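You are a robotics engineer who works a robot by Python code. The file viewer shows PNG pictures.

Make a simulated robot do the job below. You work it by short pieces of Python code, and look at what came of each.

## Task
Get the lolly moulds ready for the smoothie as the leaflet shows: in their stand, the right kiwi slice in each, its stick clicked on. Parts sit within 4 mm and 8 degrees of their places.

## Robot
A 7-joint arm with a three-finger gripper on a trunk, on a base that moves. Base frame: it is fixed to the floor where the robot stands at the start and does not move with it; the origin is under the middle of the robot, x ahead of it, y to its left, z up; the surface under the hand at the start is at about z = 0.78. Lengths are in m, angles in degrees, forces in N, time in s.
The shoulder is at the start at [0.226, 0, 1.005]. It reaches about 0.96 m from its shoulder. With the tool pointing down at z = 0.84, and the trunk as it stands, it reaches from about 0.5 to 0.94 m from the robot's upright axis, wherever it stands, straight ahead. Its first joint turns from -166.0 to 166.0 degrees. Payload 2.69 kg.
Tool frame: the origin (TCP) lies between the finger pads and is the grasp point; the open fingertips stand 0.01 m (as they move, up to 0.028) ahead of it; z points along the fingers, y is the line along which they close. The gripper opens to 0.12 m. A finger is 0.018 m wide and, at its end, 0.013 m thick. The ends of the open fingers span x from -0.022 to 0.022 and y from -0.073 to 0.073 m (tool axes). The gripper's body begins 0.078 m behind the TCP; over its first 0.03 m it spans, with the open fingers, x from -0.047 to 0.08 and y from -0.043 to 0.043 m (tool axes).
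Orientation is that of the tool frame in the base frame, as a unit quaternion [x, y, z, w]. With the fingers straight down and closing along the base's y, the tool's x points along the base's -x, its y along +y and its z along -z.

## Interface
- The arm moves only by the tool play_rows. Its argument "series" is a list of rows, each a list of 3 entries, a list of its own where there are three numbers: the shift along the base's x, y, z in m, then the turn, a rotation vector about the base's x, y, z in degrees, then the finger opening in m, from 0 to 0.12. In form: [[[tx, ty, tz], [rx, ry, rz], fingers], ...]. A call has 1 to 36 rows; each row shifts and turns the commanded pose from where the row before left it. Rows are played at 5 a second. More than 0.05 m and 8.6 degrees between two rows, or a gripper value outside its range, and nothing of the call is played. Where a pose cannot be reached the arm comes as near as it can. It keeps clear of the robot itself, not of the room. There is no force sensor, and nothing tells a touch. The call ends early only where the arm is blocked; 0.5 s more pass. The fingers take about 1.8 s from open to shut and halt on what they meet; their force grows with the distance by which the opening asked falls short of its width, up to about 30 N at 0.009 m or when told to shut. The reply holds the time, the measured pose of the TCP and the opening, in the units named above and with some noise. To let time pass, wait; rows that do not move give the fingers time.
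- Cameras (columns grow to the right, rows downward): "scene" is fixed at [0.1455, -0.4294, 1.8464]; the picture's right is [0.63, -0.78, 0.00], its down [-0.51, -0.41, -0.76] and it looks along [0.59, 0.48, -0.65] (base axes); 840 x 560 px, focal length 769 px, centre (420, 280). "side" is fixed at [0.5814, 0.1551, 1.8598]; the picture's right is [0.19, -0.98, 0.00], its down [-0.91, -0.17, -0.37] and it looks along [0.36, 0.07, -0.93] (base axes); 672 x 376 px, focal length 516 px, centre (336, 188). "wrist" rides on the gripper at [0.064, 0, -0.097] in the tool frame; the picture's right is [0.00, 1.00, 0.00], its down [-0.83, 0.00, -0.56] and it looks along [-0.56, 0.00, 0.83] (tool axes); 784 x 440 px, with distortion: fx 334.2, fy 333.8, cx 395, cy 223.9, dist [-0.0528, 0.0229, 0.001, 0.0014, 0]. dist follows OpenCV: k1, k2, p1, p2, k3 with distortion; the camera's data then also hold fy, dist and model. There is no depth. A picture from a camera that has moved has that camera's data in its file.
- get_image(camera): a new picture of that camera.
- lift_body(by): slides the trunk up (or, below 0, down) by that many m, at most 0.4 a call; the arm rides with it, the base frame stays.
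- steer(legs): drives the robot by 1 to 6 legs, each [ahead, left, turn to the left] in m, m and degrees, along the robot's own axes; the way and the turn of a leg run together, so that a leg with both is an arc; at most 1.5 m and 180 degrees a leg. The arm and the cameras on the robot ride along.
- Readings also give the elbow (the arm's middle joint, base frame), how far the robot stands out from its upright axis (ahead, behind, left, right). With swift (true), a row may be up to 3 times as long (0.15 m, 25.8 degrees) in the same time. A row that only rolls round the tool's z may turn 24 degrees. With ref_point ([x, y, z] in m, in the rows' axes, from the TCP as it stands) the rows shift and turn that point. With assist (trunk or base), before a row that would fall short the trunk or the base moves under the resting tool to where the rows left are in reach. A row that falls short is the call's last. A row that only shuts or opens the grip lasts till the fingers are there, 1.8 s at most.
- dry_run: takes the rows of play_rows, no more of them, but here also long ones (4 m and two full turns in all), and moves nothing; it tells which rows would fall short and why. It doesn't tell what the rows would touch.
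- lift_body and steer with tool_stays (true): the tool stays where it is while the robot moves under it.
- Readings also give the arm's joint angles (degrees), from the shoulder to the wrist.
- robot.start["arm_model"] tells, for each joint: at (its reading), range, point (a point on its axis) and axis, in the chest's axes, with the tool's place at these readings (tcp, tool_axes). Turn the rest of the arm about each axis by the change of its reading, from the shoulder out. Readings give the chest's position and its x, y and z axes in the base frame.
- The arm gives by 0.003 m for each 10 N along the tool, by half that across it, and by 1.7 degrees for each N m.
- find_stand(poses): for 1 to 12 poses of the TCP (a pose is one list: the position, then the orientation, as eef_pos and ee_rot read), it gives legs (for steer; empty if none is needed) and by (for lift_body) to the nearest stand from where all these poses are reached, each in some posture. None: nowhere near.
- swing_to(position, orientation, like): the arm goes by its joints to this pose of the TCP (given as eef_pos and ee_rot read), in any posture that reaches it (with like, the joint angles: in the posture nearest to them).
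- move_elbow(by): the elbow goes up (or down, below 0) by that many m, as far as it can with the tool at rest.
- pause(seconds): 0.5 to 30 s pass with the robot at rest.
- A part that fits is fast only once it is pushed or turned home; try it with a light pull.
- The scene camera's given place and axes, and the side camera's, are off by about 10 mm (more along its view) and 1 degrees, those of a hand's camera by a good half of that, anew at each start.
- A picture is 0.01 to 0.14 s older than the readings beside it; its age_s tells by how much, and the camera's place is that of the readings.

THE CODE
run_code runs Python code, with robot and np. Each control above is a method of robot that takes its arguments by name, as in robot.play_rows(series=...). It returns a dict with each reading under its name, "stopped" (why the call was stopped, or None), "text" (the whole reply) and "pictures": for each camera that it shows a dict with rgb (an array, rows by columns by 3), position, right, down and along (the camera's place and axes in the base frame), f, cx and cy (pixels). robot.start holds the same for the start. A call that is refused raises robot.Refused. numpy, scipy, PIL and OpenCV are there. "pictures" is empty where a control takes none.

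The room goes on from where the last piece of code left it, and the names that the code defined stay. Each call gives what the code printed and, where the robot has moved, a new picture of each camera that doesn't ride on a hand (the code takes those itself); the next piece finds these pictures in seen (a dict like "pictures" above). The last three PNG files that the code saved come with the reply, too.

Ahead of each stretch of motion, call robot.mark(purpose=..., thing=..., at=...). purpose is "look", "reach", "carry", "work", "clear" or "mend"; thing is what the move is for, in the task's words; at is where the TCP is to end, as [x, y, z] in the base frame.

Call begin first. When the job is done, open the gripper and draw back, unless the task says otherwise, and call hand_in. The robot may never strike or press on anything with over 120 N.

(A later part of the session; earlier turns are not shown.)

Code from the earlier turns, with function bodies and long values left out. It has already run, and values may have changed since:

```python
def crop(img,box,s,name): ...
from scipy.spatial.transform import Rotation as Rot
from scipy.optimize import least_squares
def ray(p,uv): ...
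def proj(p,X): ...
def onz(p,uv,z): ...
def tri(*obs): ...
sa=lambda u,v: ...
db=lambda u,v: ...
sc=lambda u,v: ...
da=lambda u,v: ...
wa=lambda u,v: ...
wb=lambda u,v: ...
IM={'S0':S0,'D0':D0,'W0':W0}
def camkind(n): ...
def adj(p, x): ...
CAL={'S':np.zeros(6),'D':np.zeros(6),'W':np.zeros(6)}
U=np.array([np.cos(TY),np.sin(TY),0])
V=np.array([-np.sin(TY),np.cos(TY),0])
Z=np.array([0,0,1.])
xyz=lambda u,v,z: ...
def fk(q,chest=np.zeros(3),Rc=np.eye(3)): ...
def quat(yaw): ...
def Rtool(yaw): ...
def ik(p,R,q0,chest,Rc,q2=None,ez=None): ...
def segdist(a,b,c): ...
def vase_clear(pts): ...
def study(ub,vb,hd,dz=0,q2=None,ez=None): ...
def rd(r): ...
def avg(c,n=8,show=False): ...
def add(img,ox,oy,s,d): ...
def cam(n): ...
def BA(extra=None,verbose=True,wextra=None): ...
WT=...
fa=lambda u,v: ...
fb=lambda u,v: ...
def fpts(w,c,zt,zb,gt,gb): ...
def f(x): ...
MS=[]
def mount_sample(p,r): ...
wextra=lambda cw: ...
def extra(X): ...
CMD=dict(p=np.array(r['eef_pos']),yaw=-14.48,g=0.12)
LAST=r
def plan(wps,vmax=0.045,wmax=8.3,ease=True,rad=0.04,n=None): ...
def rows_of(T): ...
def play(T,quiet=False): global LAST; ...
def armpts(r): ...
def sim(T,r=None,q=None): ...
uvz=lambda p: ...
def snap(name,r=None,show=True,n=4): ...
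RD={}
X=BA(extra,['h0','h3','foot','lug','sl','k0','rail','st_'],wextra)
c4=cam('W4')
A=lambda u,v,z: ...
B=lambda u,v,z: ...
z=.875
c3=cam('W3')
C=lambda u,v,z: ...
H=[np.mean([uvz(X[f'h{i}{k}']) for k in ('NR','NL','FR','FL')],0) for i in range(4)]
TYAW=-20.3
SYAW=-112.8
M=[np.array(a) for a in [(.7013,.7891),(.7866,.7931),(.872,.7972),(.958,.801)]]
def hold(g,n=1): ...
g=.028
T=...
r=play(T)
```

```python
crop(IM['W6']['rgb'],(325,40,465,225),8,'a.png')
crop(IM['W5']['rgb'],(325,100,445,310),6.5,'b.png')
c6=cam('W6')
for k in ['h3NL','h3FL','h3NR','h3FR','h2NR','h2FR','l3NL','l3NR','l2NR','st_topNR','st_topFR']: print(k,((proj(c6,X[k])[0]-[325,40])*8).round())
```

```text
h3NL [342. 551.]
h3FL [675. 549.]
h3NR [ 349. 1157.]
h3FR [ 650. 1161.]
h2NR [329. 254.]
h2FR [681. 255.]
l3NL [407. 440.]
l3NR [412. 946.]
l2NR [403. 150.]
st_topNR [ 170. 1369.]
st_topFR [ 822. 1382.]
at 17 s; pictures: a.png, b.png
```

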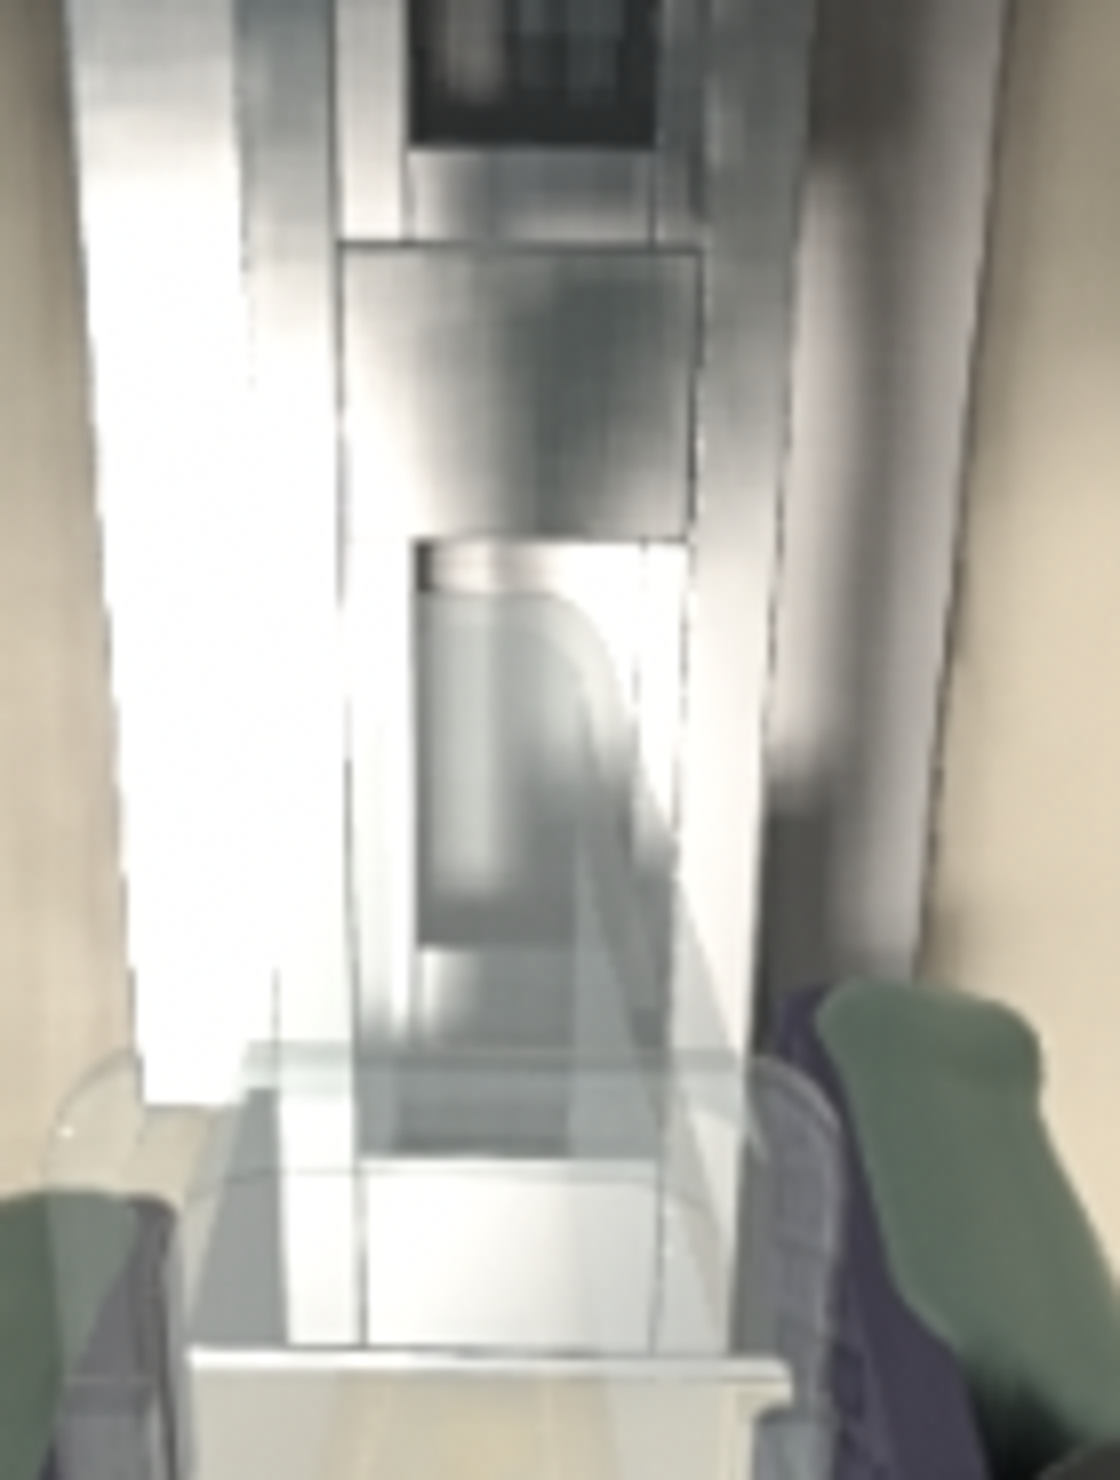

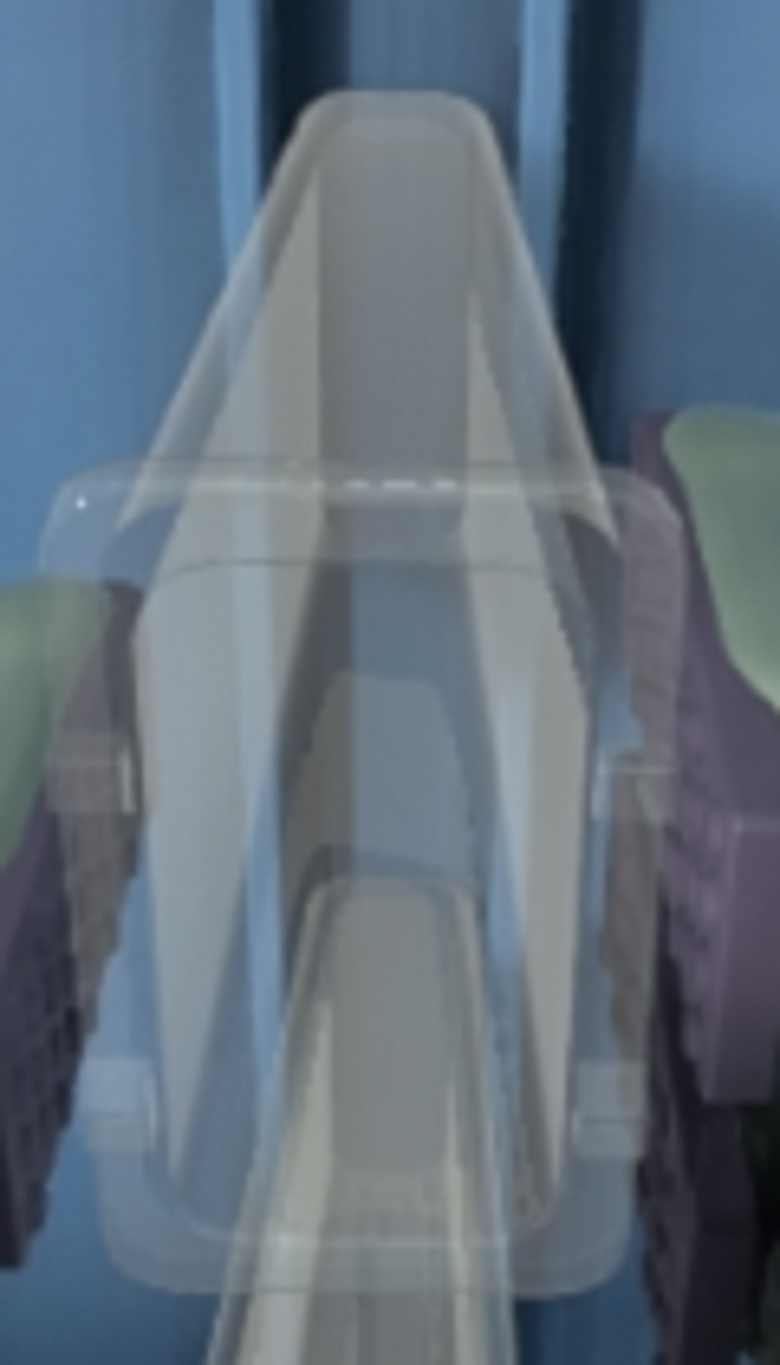

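```python
add('W6',325,40,8,dict(h3NL=(346,540),h3FL=(690,543),h3NR=(358,1160),h3FR=(660,1163),h2NR=(338,250),h2FR=(700,252),l3NR=(416,948),l2NR=(409,148)))
m=np.mean(MS,0);WT.update(position=m[0],right=m[1],down=m[2],along=m[3])
X=BA(extra,['h3','h2','l3'],wextra)
H=[np.mean([uvz(X[f'h{i}{k}']) for k in ('NR','NL','FR','FL')],0) for i in range(4)];print(np.array(H))
def intool(uv,z): return onz(adj(WT,CAL['W']),uv,z)
b5=lambda u,v:(325+u/6.5,100+v/6.5)
print('rim',[intool(b5(*a),.001) for a in [(365,468),(368,1297),(42,600),(684,600),(98,1200),(635,1200)]])
print('foot',[intool(b5(*a),.093) for a in [(397,92),(300,122),(492,122)]])
c6=cam('W6');zt=r['eef_pos'][2]
print('world rim',[uvz(onz(c6,b5(*a),zt-.001)) for a in [(365,468),(368,1297)]],'foot',uvz(onz(c6,b5(397,92),zt-.093)))
```

```text
S [ 0.0105 -0.0047 -0.0261] [1.3254 0.4844 0.5008]
D [-0.0012 -0.     -0.0023] [0.2296 0.213  0.2525]
W [ 0.005  -0.0099 -0.0123] [ 0.0221 -0.0782 -0.7739]
W0 [ 0.2   0.01 -0.12] [ 0.07  0.02 -0.15]
W1 [ 0.13 -0.08 -0.01] [ 0.01  0.05 -0.02]
W2 [-0.19  0.24 -0.03] [-0.12 -0.12  0.06]
W3 [-0.1  -0.02  0.23] [-0.01  0.07 -0.04]
W4 [ 0.07 -0.05 -0.2 ] [-0.   -0.06 -0.  ]
W6 [ 0.04 -0.04  0.18] [0.02 0.03 0.  ]
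W sd [0.2882 0.2979 0.2573 0.1173 0.0918 0.0719]
h3FR [0.8358 0.241  0.8399] {'S0': 0.5, 'W0': 2.1, 'D0': 0.3, 'W2': 0.6, 'W1': 0.1, 'W6': 0.2}
h3NR [0.8096 0.2406 0.8399] {'W2': 0.3, 'W1': 0.1, 'W0': 0.9, 'W6': 0.3}
h3NL [0.8097 0.2932 0.8397] {'W2': 0.2, 'W1': 0.4, 'W0': 0.7, 'S0': 1.0, 'W6': 0.6}
h3FL [0.8358 0.2938 0.8398] {'W2': 0.7, 'W1': 0.3, 'W0': 0.3, 'D0': 0.3, 'W6': 0.2}
h2NR [0.8094 0.3143 0.84  ] {'W2': 0.3, 'W1': 0.5, 'W0': 0.3, 'W6': 0.1}
h2NL [0.8098 0.3666 0.8398] {'W2': 1.0, 'W1': 0.6, 'W0': 0.7, 'S0': 0.3}
h2FL [0.8356 0.3675 0.8398] {'W2': 0.2, 'W1': 0.5, 'W0': 0.3, 'D0': 0.6}
h2FR [0.8355 0.3148 0.8398] {'W2': 0.4, 'W1': 0.3, 'W0': 1.6, 'D0': 0.1, 'S0': 0.1, 'W6': 0.3}
l3NR [0.8123 0.2423 0.7964] {'W2': 0.2, 'W1': 0.2, 'W0': 0.5, 'W6': 0.2}
l3NL [0.8124 0.2916 0.7962] {'W2': 0.6, 'W1': 0.2, 'W0': 0.9}
[[0.8219 0.4885 0.8399]
 [0.8226 0.4147 0.8398]
 [0.8226 0.3408 0.8398]
 [0.8227 0.2671 0.8398]]
rim [array([0.0302, 0.0001, 0.001 ]), array([-0.0307, -0.0002,  0.001 ]), array([ 0.0221, -0.0174,  0.001 ]), array([0.0228, 0.0171, 0.001 ]), array([-0.0221, -0.0178,  0.001 ]), array([-0.0213,  0.0172,  0.001 ])]
foot [array([ 0.0241, -0.0012,  0.093 ]), array([ 0.0213, -0.0098,  0.093 ]), array([0.0216, 0.0074, 0.093 ])]
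world rim [array([0.8223, 0.2994, 0.9454]), array([0.8224, 0.2386, 0.9454])] foot [0.821  0.2934 0.8534]
at 17 s; pictures: none, as the robot has not moved
```

```python
T=plan([((.8218,.2656,.935),SYAW,g),((.8218,.2656,.8782),SYAW,g)],vmax=.02,rad=.005)
r=play(T);snap('W7')
```

```text
stopped None t 18.3 tcp uvz [0.8226 0.2667 0.8778] rot [  -0.19    0.13 -112.43] gap 0.033
  q [94.9, 101.4, -81.7, 109.7, -76.3, 93.8, -65.6] elbow [0.4802 0.1418 1.0793] base [0.3666, 0.3447, -14.3] chest [0.4866, 0.3137, 1.005]
  cmd [0.8218 0.2656 0.8782] -112.8 err mm [ 0.8  1.1 -0.4] vase [0.224 0.31  0.291] rows 6
at 18 s; pictures: scene, side, w.png
```

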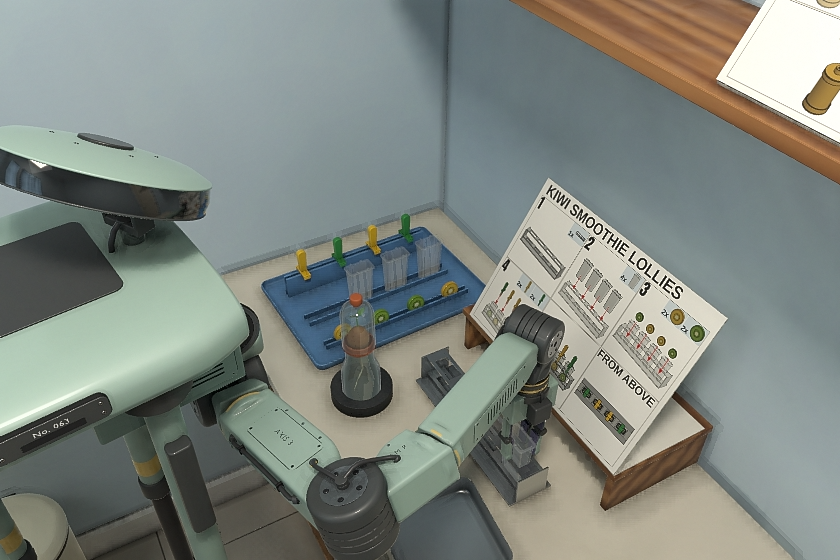

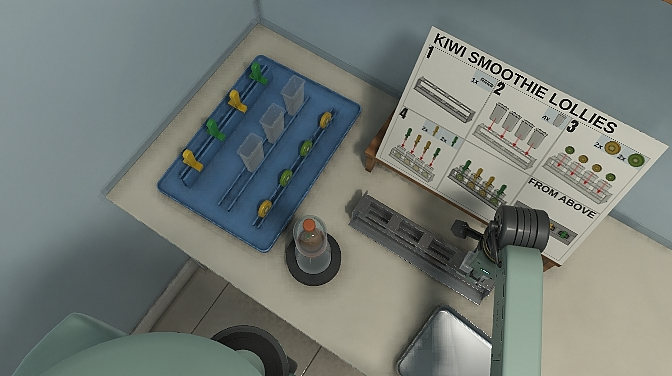

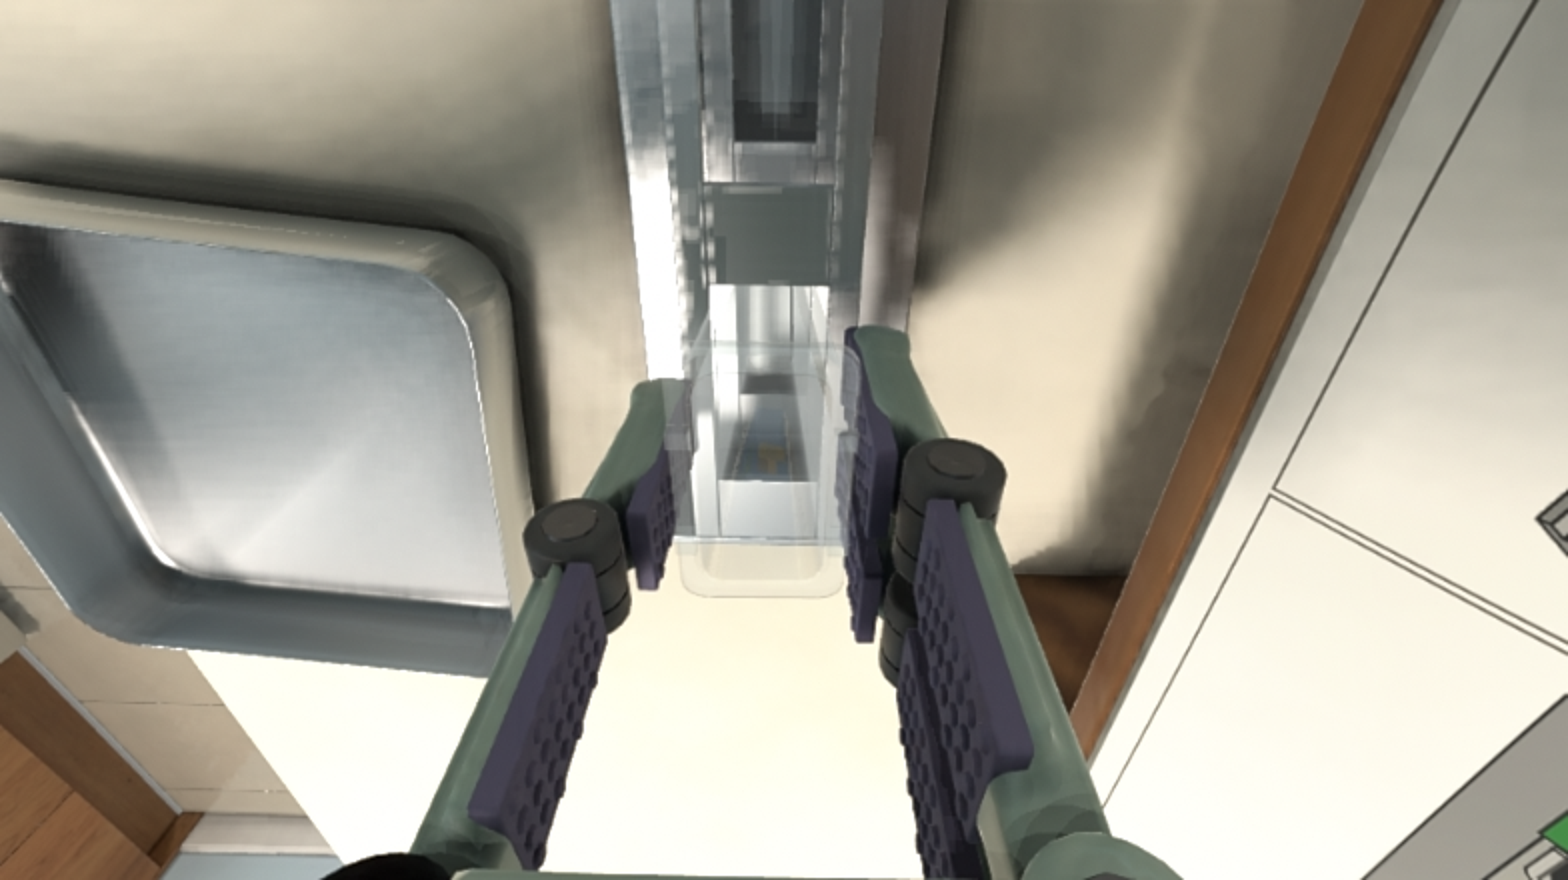

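```python
QS=[[97.1,103.2,-55.1,125.0,-57.6,108.9,-142.2],[102.8,111.8,-58.6,124.9,-53.7,100.7,-148.1],[39.7,113.3,-73.2,110.2,-62.2,96.7,-98.4],[25.3,110.0,-75.0,116.8,-65.3,93.6,-79.2],[24.3,106.1,-82.1,120.0,-72.1,88.8,-77.7],[94.1,105.7,-75.1,105.7,-70.4,99.6,-66.4],[94.9,101.4,-81.7,109.7,-76.3,93.8,-65.6]]
def swivel(q):
    p,_=fk(np.array(q));s,e,w=p[1],p[3],p[5];a=(w-s)/np.linalg.norm(w-s);d=(e-s)-a*np.dot(e-s,a);up=Z-a*a[2];up/=np.linalg.norm(up)
    return np.degrees(np.arctan2(np.dot(np.cross(a,up),d),np.dot(up,d)))
print([round(swivel(q),1) for q in QS])
ch=np.array(LAST['chest position']);Rc=np.array(LAST['chest axes']).T
def iksw(p,yaw,sw,q0):
    R=Rtool(yaw)
    def f(q):
        pts,Rt=fk(q,ch,Rc)
        return np.r_[(pts[7]-p)*1000,Rot.from_matrix(Rt@R.T).as_rotvec()*300,swivel(q)-sw]
    return least_squares(f,q0).x
for sw in (72,62,52):
    print('swivel',sw);q=np.array(QS[4])
    for nm,p,yaw in [('m1',xyz(*M[1],.876),TYAW),('m2',xyz(*M[2],.876),TYAW),('m3',xyz(*M[3],.876),TYAW),('sl0',xyz(.703,.706,.83),TYAW),('sl1',xyz(.789,.709,.83),TYAW),('sl2',xyz(.873,.714,.83),TYAW),('sl3',xyz(.958,.717,.83),TYAW),('k0',xyz(.697,.888,.88),TYAW),('k3',xyz(.949,.899,.88),TYAW),('h0',xyz(.822,.488,.876),SYAW)]:
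        q=iksw(p,yaw,sw,q);pts,_=fk(q,ch,Rc);print(nm,q.round(0),uvz(pts[3]).round(2),np.array(vase_clear(pts)))
```

```text
[np.float64(93.9), np.float64(82.4), np.float64(78.9), np.float64(79.8), np.float64(79.6), np.float64(85.9), np.float64(85.3)]
swivel 72
m1 [ 25. 112. -90. 108. -69.  83. -93.] [0.75 0.43 1.14] [0.111 0.13  0.226]
m2 [  22.  111.  -94.   92.  -69.   85. -105.] [0.76 0.45 1.13] [0.098 0.14  0.276]
m3 [  15.  108.  -99.   72.  -70.   88. -119.] [0.77 0.49 1.11] [0.073 0.131 0.339]
sl0 [ 40. 110. -88. 132. -73.  78. -83.] [0.73 0.35 1.13] [0.147 0.071 0.117]
sl1 [ 38. 110. -92. 119. -74.  79. -96.] [0.74 0.36 1.12] [0.143 0.099 0.155]
sl2 [  34.  108.  -96.  103.  -73.   80. -108.] [0.75 0.38 1.11] [0.128 0.131 0.218]
sl3 [  28.  106. -100.   84.  -73.   83. -120.] [0.76 0.41 1.1 ] [0.105 0.147 0.29 ]
k0 [  8. 112. -90. 106. -69.  84. -78.] [0.76 0.53 1.14] [0.078 0.129 0.297]
k3 [  -2.  107. -102.   55.  -70.   90. -119.] [0.76 0.59 1.1 ] [0.047 0.107 0.403]
h0 [ 74. 113. -85. 122. -68.  82. -34.] [0.6  0.21 1.15] [0.216 0.164 0.127]
swivel 62
m1 [ 25. 120. -96. 108. -62.  76. -96.] [0.74 0.44 1.18] [0.129 0.147 0.226]
m2 [  20.  118. -102.   92.  -62.   79. -108.] [0.75 0.46 1.17] [0.113 0.156 0.276]
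m3 [  13.  114. -108.   72.  -61.   82. -121.] [0.76 0.5  1.14] [0.087 0.145 0.339]
sl0 [ 40. 119. -92. 132. -69.  69. -86.] [0.71 0.36 1.18] [0.16  0.086 0.117]
sl1 [ 38. 118. -98. 119. -68.  71. -99.] [0.72 0.37 1.17] [0.153 0.11  0.155]
sl2 [  33.  116. -103.  103.  -66.   73. -110.] [0.74 0.39 1.16] [0.137 0.14  0.218]
sl3 [  26.  113. -108.   84.  -65.   76. -123.] [0.75 0.43 1.14] [0.113 0.155 0.29 ]
k0 [  8. 120. -97. 106. -62.  77. -81.] [0.74 0.53 1.18] [0.105 0.155 0.297]
k3 [  -3.  111. -111.   55.  -61.   86. -121.] [0.75 0.6  1.12] [0.062 0.121 0.403]
h0 [ 74. 121. -90. 122. -62.  74. -38.] [0.58 0.23 1.19] [0.218 0.165 0.127]
swivel 52
m1 [  23.  128. -103.  108.  -55.   69. -100.] [0.71 0.46 1.22] [0.146 0.164 0.226]
m2 [  18.  125. -110.   92.  -54.   73. -112.] [0.73 0.48 1.2 ] [0.128 0.171 0.276]
m3 [  11.  120. -117.   72.  -53.   77. -125.] [0.75 0.51 1.17] [0.1   0.159 0.339]
sl0 [ 39. 129. -97. 132. -63.  61. -90.] [0.69 0.38 1.23] [0.172 0.099 0.117]
sl1 [  36.  127. -104.  119.  -61.   63. -103.] [0.7  0.39 1.21] [0.163 0.12  0.155]
sl2 [  30.  124. -110.  103.  -59.   66. -114.] [0.72 0.41 1.19] [0.146 0.149 0.218]
sl3 [  23.  119. -116.   84.  -56.   71. -126.] [0.74 0.44 1.17] [0.12  0.163 0.29 ]
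k0 [   6.  128. -103.  106.  -55.   70.  -86.] [0.71 0.54 1.22] [0.13  0.181 0.297]
k3 [  -5.  115. -121.   55.  -52.   82. -124.] [0.74 0.6  1.14] [0.077 0.135 0.403]
h0 [ 74. 130. -95. 122. -56.  67. -43.] [0.57 0.26 1.24] [0.219 0.165 0.127]
at 18 s; pictures: none, as the robot has not moved
```

```python
T=plan([((.8215,.2653,.8760),SYAW,g)],ease=False)
play(T,True)
robot.mark(purpose='clear',thing='lolly mould',at=[float(a) for a in xyz(.822,.266,.907)])
r=play(hold(.055))
r=robot.lift_body(by=0.03);rd(r);LAST=r;CMD['p']=CMD['p']+[0,0,.03];print(r['trunk travel left (down, up)'])
snap('W8')
```

```text
cmd [0.8215 0.2653 0.876 ] -112.8 err mm [1.1 1.4 1.8] vase [0.225 0.31  0.291] rows 1
stopped None t 19.5 tcp uvz [0.8229 0.2647 0.8756] rot [  -0.19    0.13 -112.43] gap 0.0551
  q [94.8, 101.3, -81.9, 109.7, -76.5, 93.7, -65.7] elbow [0.4827 0.1425 1.0825] base [0.3667, 0.3447, -14.3] chest [0.4867, 0.3136, 1.0049]
  cmd [0.8215 0.2653 0.876 ] -112.8 err mm [ 1.4 -0.6 -0.4] vase [0.224 0.309 0.292] rows 1
stopped None t 20.5 tcp uvz [0.8231 0.2662 0.9054] rot [  -0.03    0.16 -112.43] gap 0.0551
  q [94.9, 101.4, -81.9, 109.7, -76.4, 93.6, -65.7] elbow [0.4842 0.144  1.1097] base [0.3667, 0.3447, -14.3] chest [0.4857, 0.3136, 1.0332]
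[-0.612, 0.001]
at 21 s; pictures: scene, side, w.png
```

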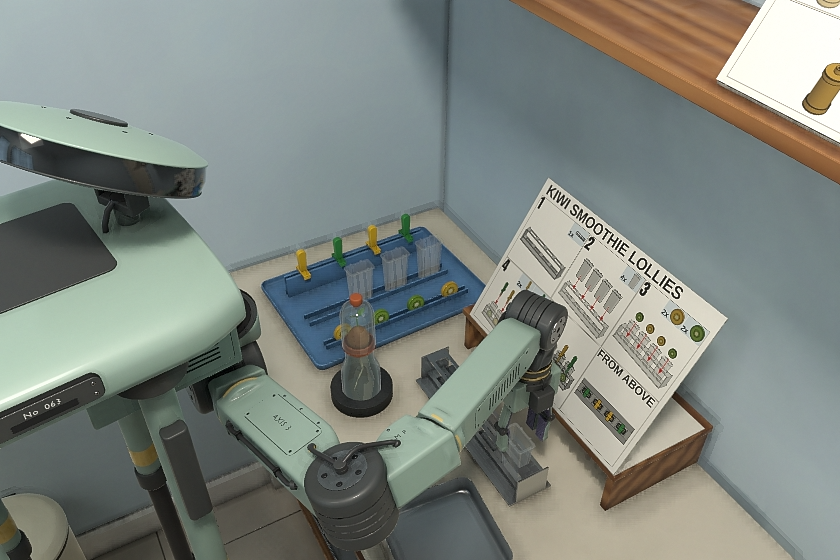

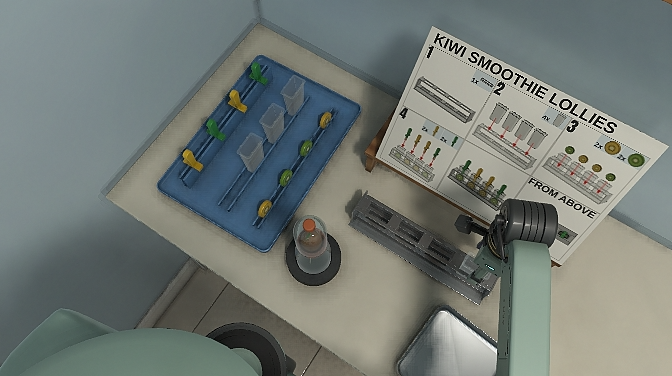

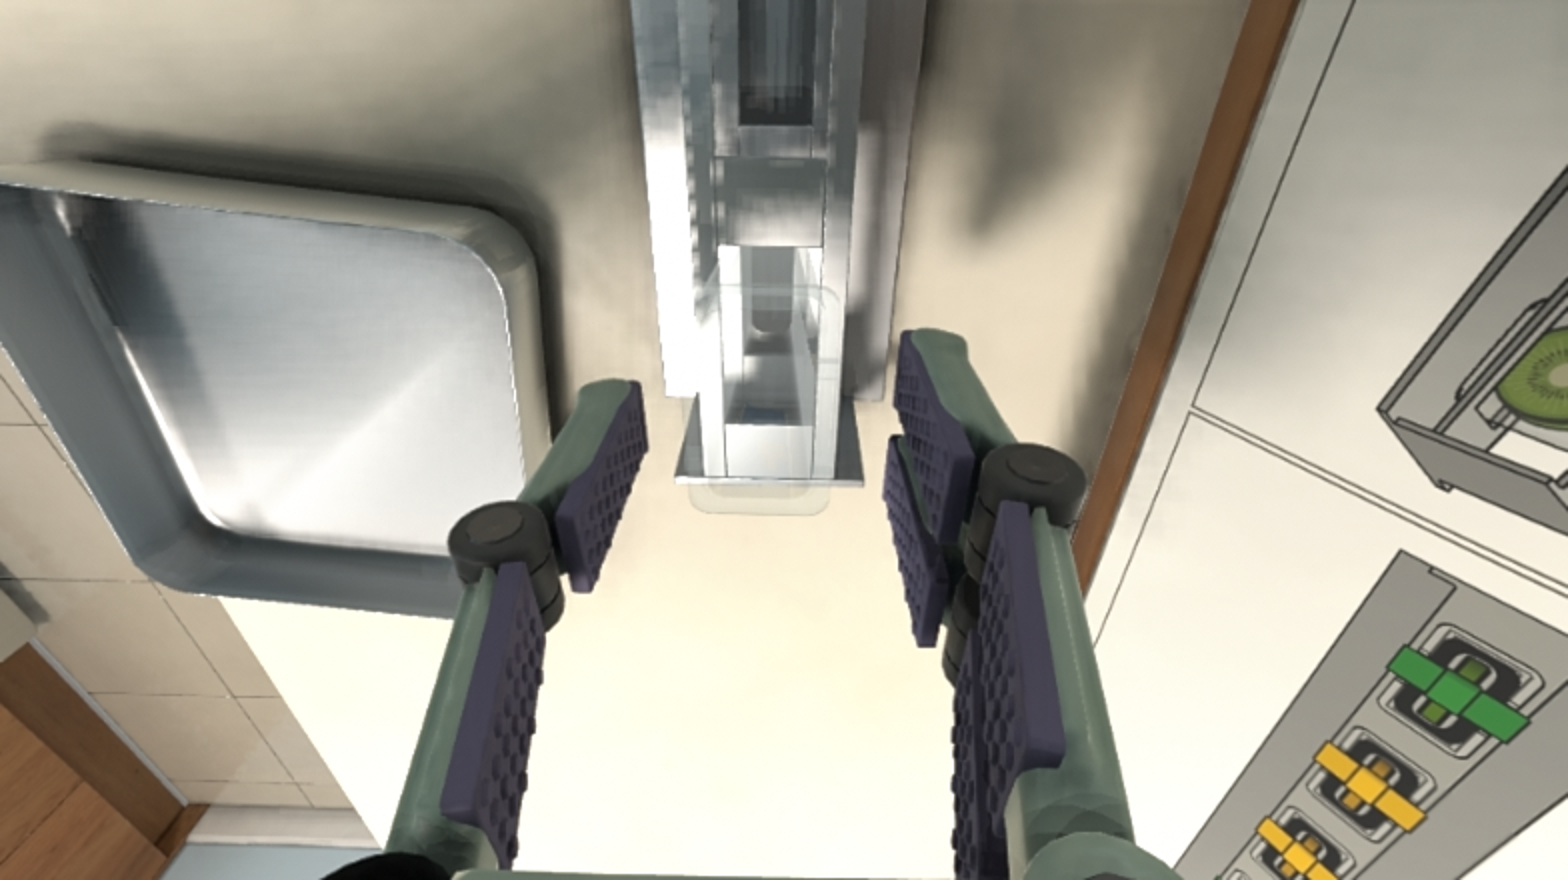

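```python
c8=cam('W8');print([uvz(onz(c8,(u/2,v/2),.875)) for u,v in [(762,284),(759,515),(682,320),(841,320)]])
robot.mark(purpose='reach',thing='lolly mould',at=[float(a) for a in xyz(*M[1],.876)])
g=.055
T=plan([((.822,.275,.955),SYAW,g),((.825,.62,.975),-45,g),((.79,.785,.96),TYAW,g),((*M[1],.93),TYAW,g)],rad=.05)
print(robot.dry_run(series=rows_of(T))['text'])
r=play(T);snap('W9');print(swivel(r['joint angles']))
```

```text
[array([0.8224, 0.2959, 0.875 ]), array([0.8217, 0.2347, 0.875 ]), array([0.8054, 0.2875, 0.875 ]), array([0.8391, 0.2884, 0.875 ])]
every row is in reach
stopped None t 24.1 tcp uvz [0.7863 0.7929 0.9282] rot [ -0.09  -0.13 -20.28] gap 0.0551
  q [24.5, 106.3, -82.5, 106.4, -72.4, 92.6, -90.7] elbow [0.7675 0.4345 1.1394] base [0.3666, 0.3447, -14.3] chest [0.4856, 0.3136, 1.0328]
  cmd [0.7866 0.7931 0.93  ] -20.3 err mm [-0.3 -0.2 -1.8] vase [0.116 0.146 0.226] rows 16
81.0672946543095
at 24 s; pictures: scene, side, w.png
```

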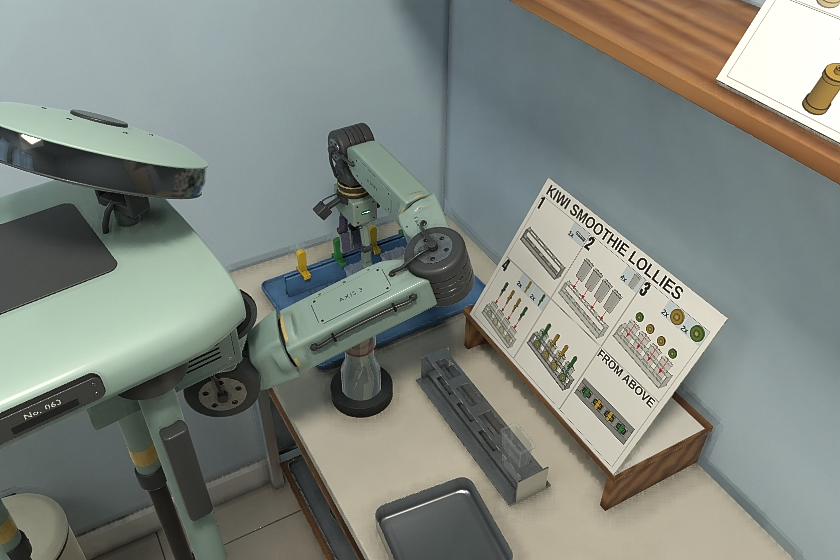

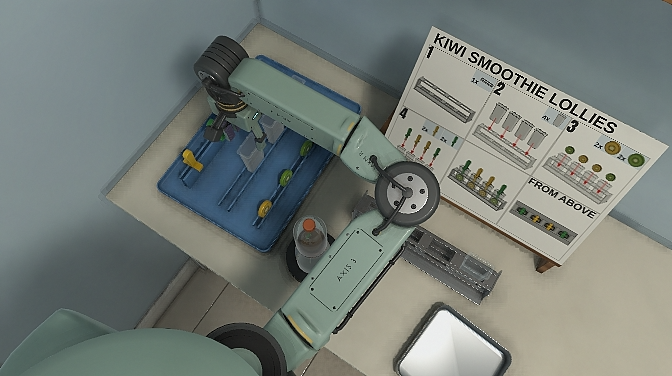

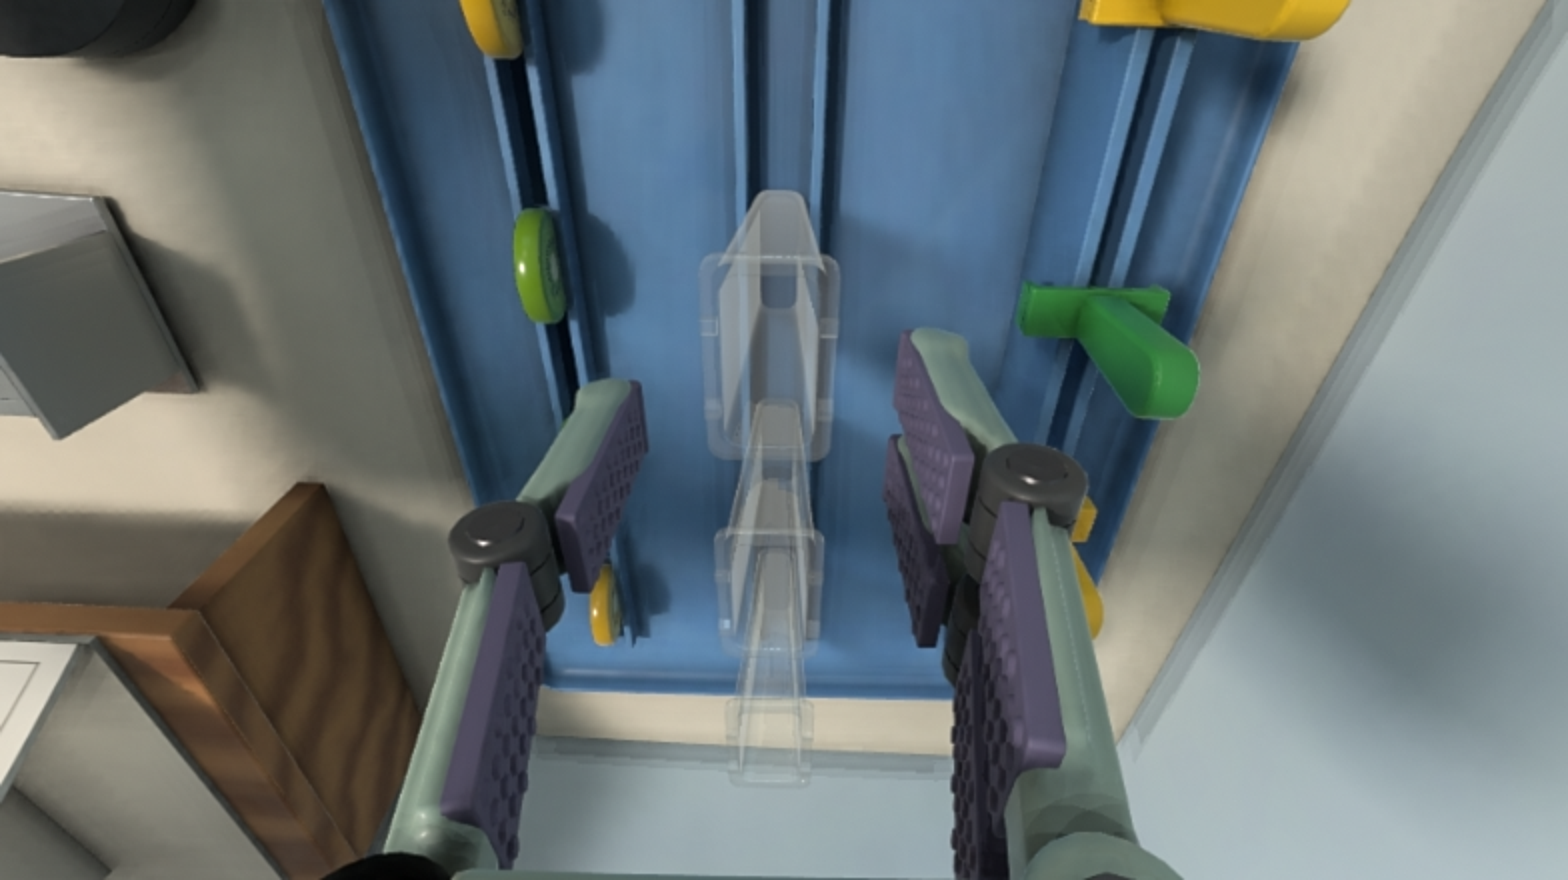

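```python
def onrim(n,pts,z=.875,s=2): 
    a=np.array([uvz(onz(cam(n),(u/s,v/s),z)) for u,v in pts]);print(a.round(4).tolist(),'mean',a.mean(0));return a.mean(0)
onrim('W9',[(770,256),(770,460)])
def pick(u,v,z,g0,g):
    T=plan([((u,v,z),TYAW,g0)],vmax=.03)
    T=np.vstack([T,np.r_[T[-1][:4],g]])
    return play(T)
r=pick(.7862,.7930,.8772,.05,.028);snap('W10',show=False)
assert .031<r['finger_gap']<.036
robot.mark(purpose='carry',thing='lolly mould',at=[float(a) for a in xyz(*H[2][:2],.877)])
g=.028
T=plan([((CMD['p']@U,CMD['p']@V,.985),TYAW,g),((.825,.66,.99),-50,g),((.822,H[2][1]+.02,.98),SYAW,g),((.822,H[2][1]-.0008,.948),SYAW,g)],rad=.05)
r=play(T);snap('W11');print(swivel(r['joint angles']))
crop(IM['W11']['rgb'],(325,40,465,225),7,'a.png');crop(IM['W10']['rgb'],(325,100,445,310),6.5,'b.png')
```

```text
[[0.7583, 0.7906, 0.875], [0.8168, 0.7934, 0.875]] mean [0.7875 0.792  0.875 ]
stopped None t 26.0 tcp uvz [0.7853 0.7924 0.8771] rot [ -0.09  -0.13 -20.28] gap 0.0325
  q [24.6, 102.8, -87.2, 108.9, -77.1, 88.6, -89.6] elbow [0.7705 0.4304 1.1153] base [0.3667, 0.3447, -14.3] chest [0.4857, 0.3136, 1.0328]
  cmd [0.7862 0.793  0.8772] -20.3 err mm [-0.9 -0.6 -0.1] vase [0.106 0.122 0.225] rows 5
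stopped None t 29.7 tcp uvz [0.8238 0.3404 0.9486] rot [   0.13   -0.22 -112.75] gap 0.0325
  q [89.8, 106.3, -77.4, 113.9, -70.2, 94.5, -54.8] elbow [0.5121 0.1598 1.1444] base [0.3666, 0.3447, -14.3] chest [0.4858, 0.3131, 1.0346]
  cmd [0.822 0.34  0.948] -112.8 err mm [1.8 0.4 0.6] vase [0.228 0.286 0.227] rows 16
82.64294968658263
at 30 s; pictures: scene, side, w.png, a.png, b.png
```

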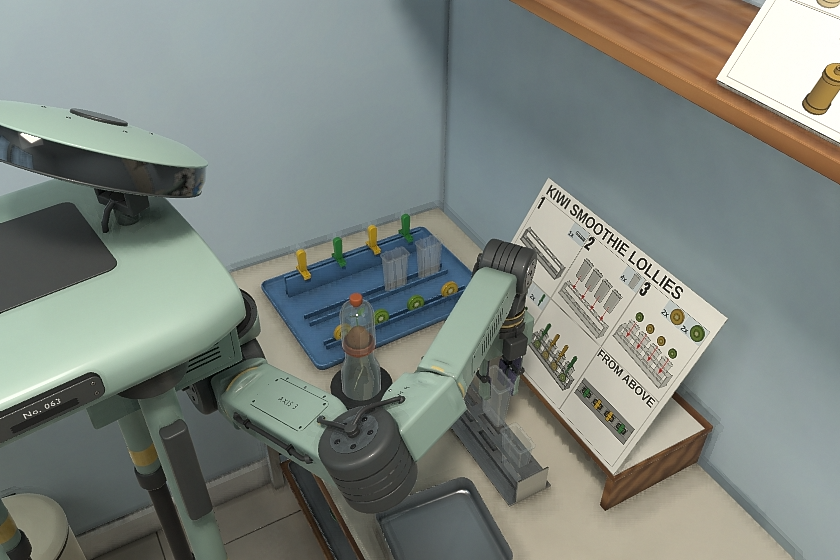

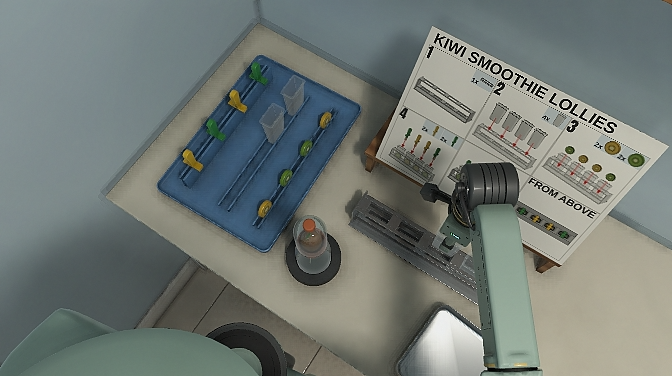

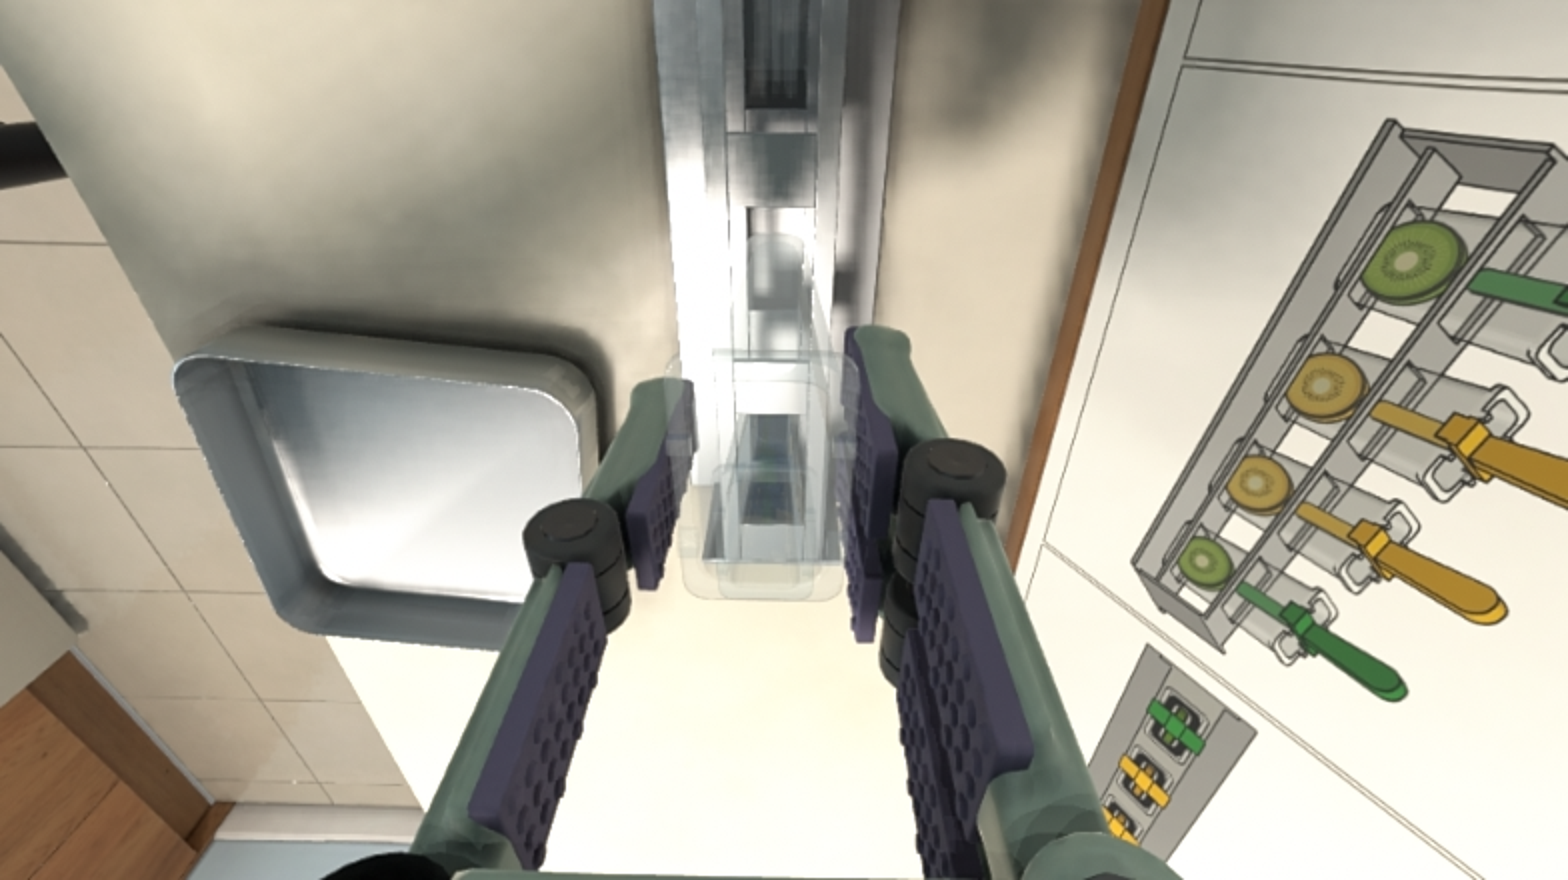

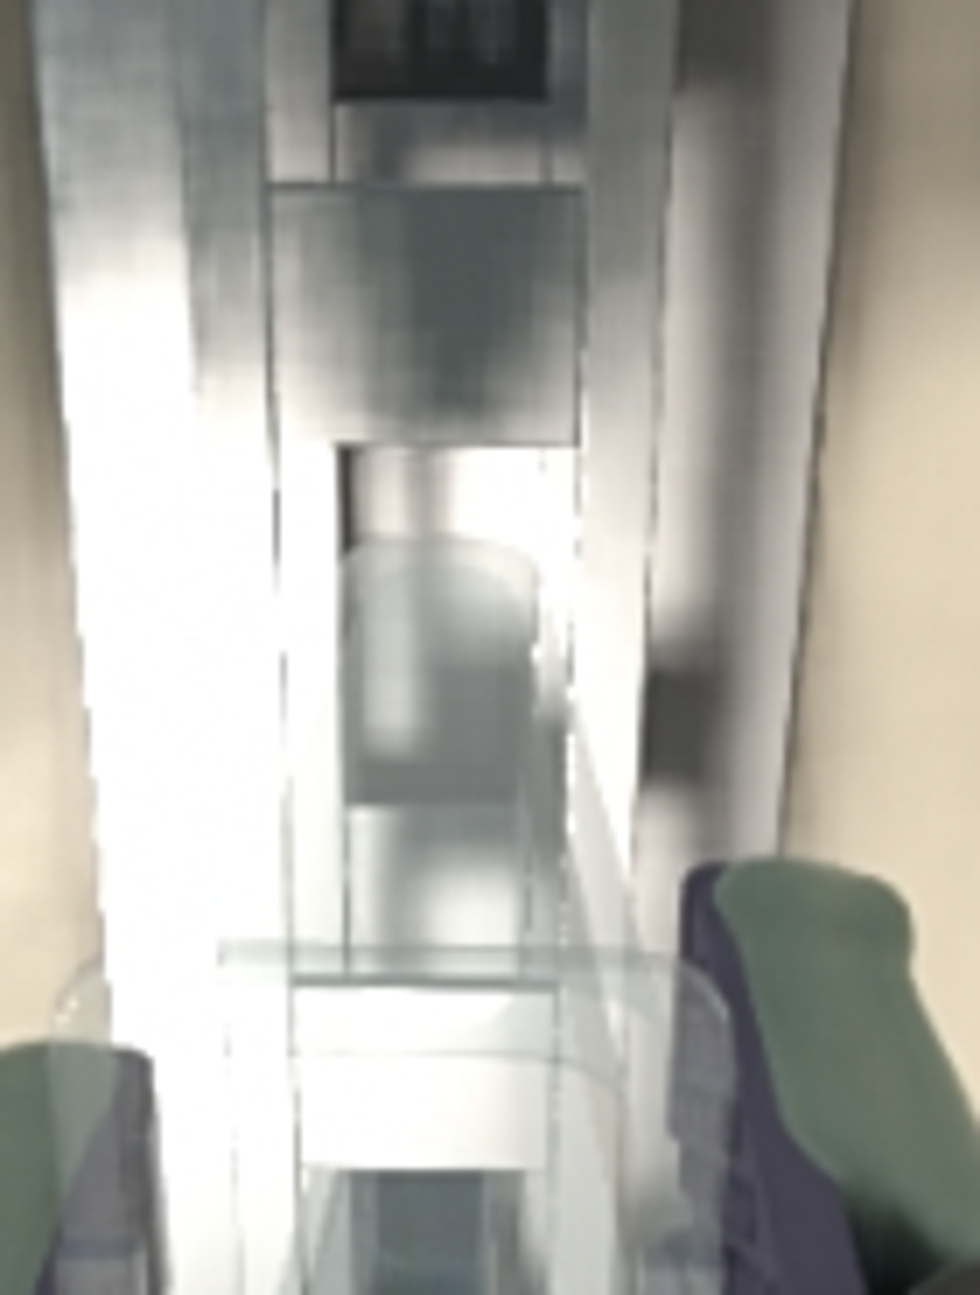

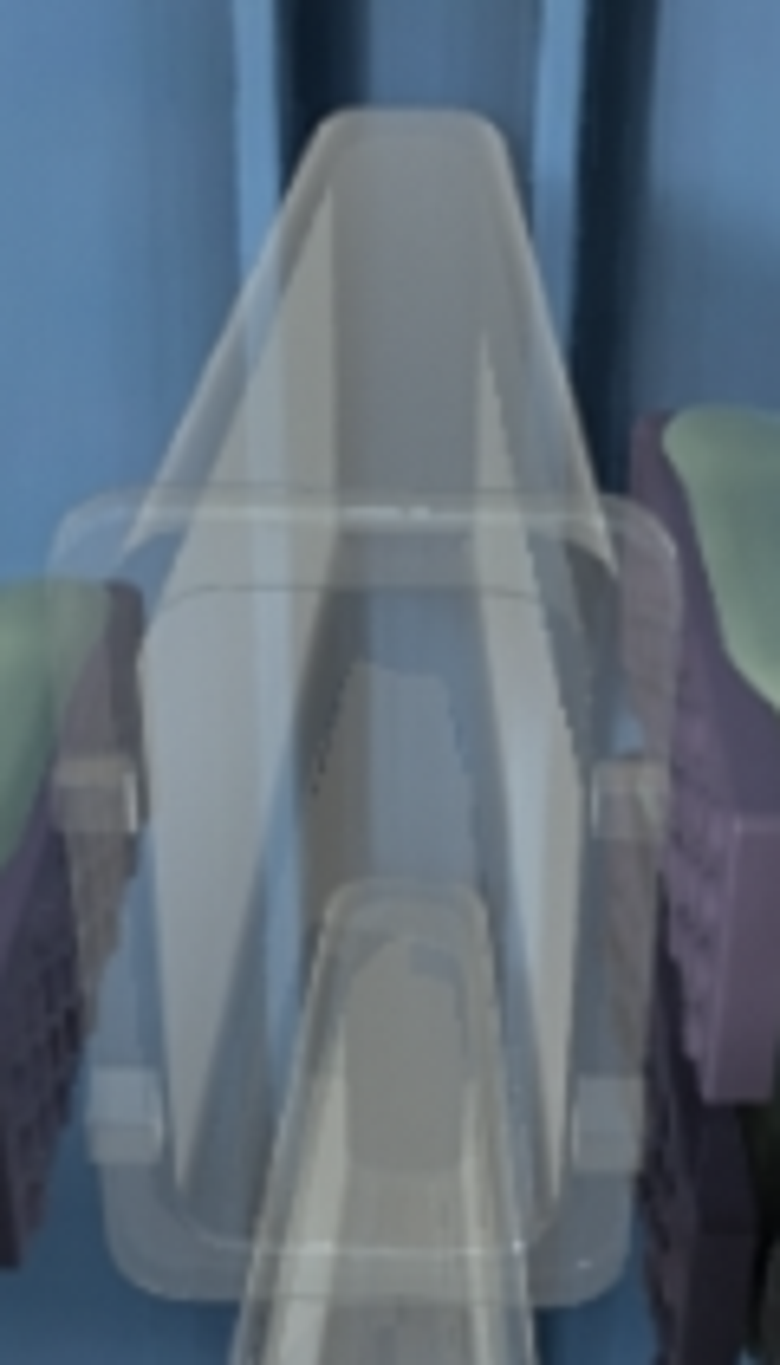

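```python
def mould_off(n,hole,rim,foot,zrim):
    c=cam(n);zt=RD[n]['eef_pos'][2]
    h=np.mean([uvz(onz(c,(325+u/7,40+v/7),.8398)) for u,v in hole],0)
    a=np.mean([uvz(onz(c,b5(*p),zt-zrim)) for p in rim],0);f=uvz(onz(c,b5(*foot),zt-zrim-.092))-[0,.0243,0]
    print('hole',h,'rim',a,'foot',f);return (h-(a+f)/2)[:2]
d=mould_off('W11',[(277,442),(578,447),(291,985),(557,990)],[(367,492),(368,1305)],(412,108),.002);print(d)
assert np.abs(d).max()<.004
def seat(d,z=.8768):
    u,v,_=uvz(CMD['p'])
    T=plan([((u+d[0],v+d[1],.935),SYAW,.028),((u+d[0],v+d[1],z),SYAW,.028)],vmax=.02,rad=.005)
    return play(T)
r=seat(d);snap('W12')
```

```text
hole [0.8225 0.3411 0.8398] rim [0.8242 0.3401 0.9466] foot [0.8244 0.3395 0.8546]
[-0.0018  0.0013]
stopped None t 31.2 tcp uvz [0.8226 0.341  0.879 ] rot [   0.13   -0.22 -112.68] gap 0.0325
  q [89.9, 101.6, -84.6, 117.9, -77.5, 89.2, -53.2] elbow [0.5138 0.1525 1.1111] base [0.3666, 0.3447, -14.3] chest [0.4854, 0.3133, 1.0349]
  cmd [0.8202 0.3414 0.8768] -112.8 err mm [ 2.4 -0.3  2.2] vase [0.229 0.251 0.225] rows 6
at 31 s; pictures: scene, side, w.png
```

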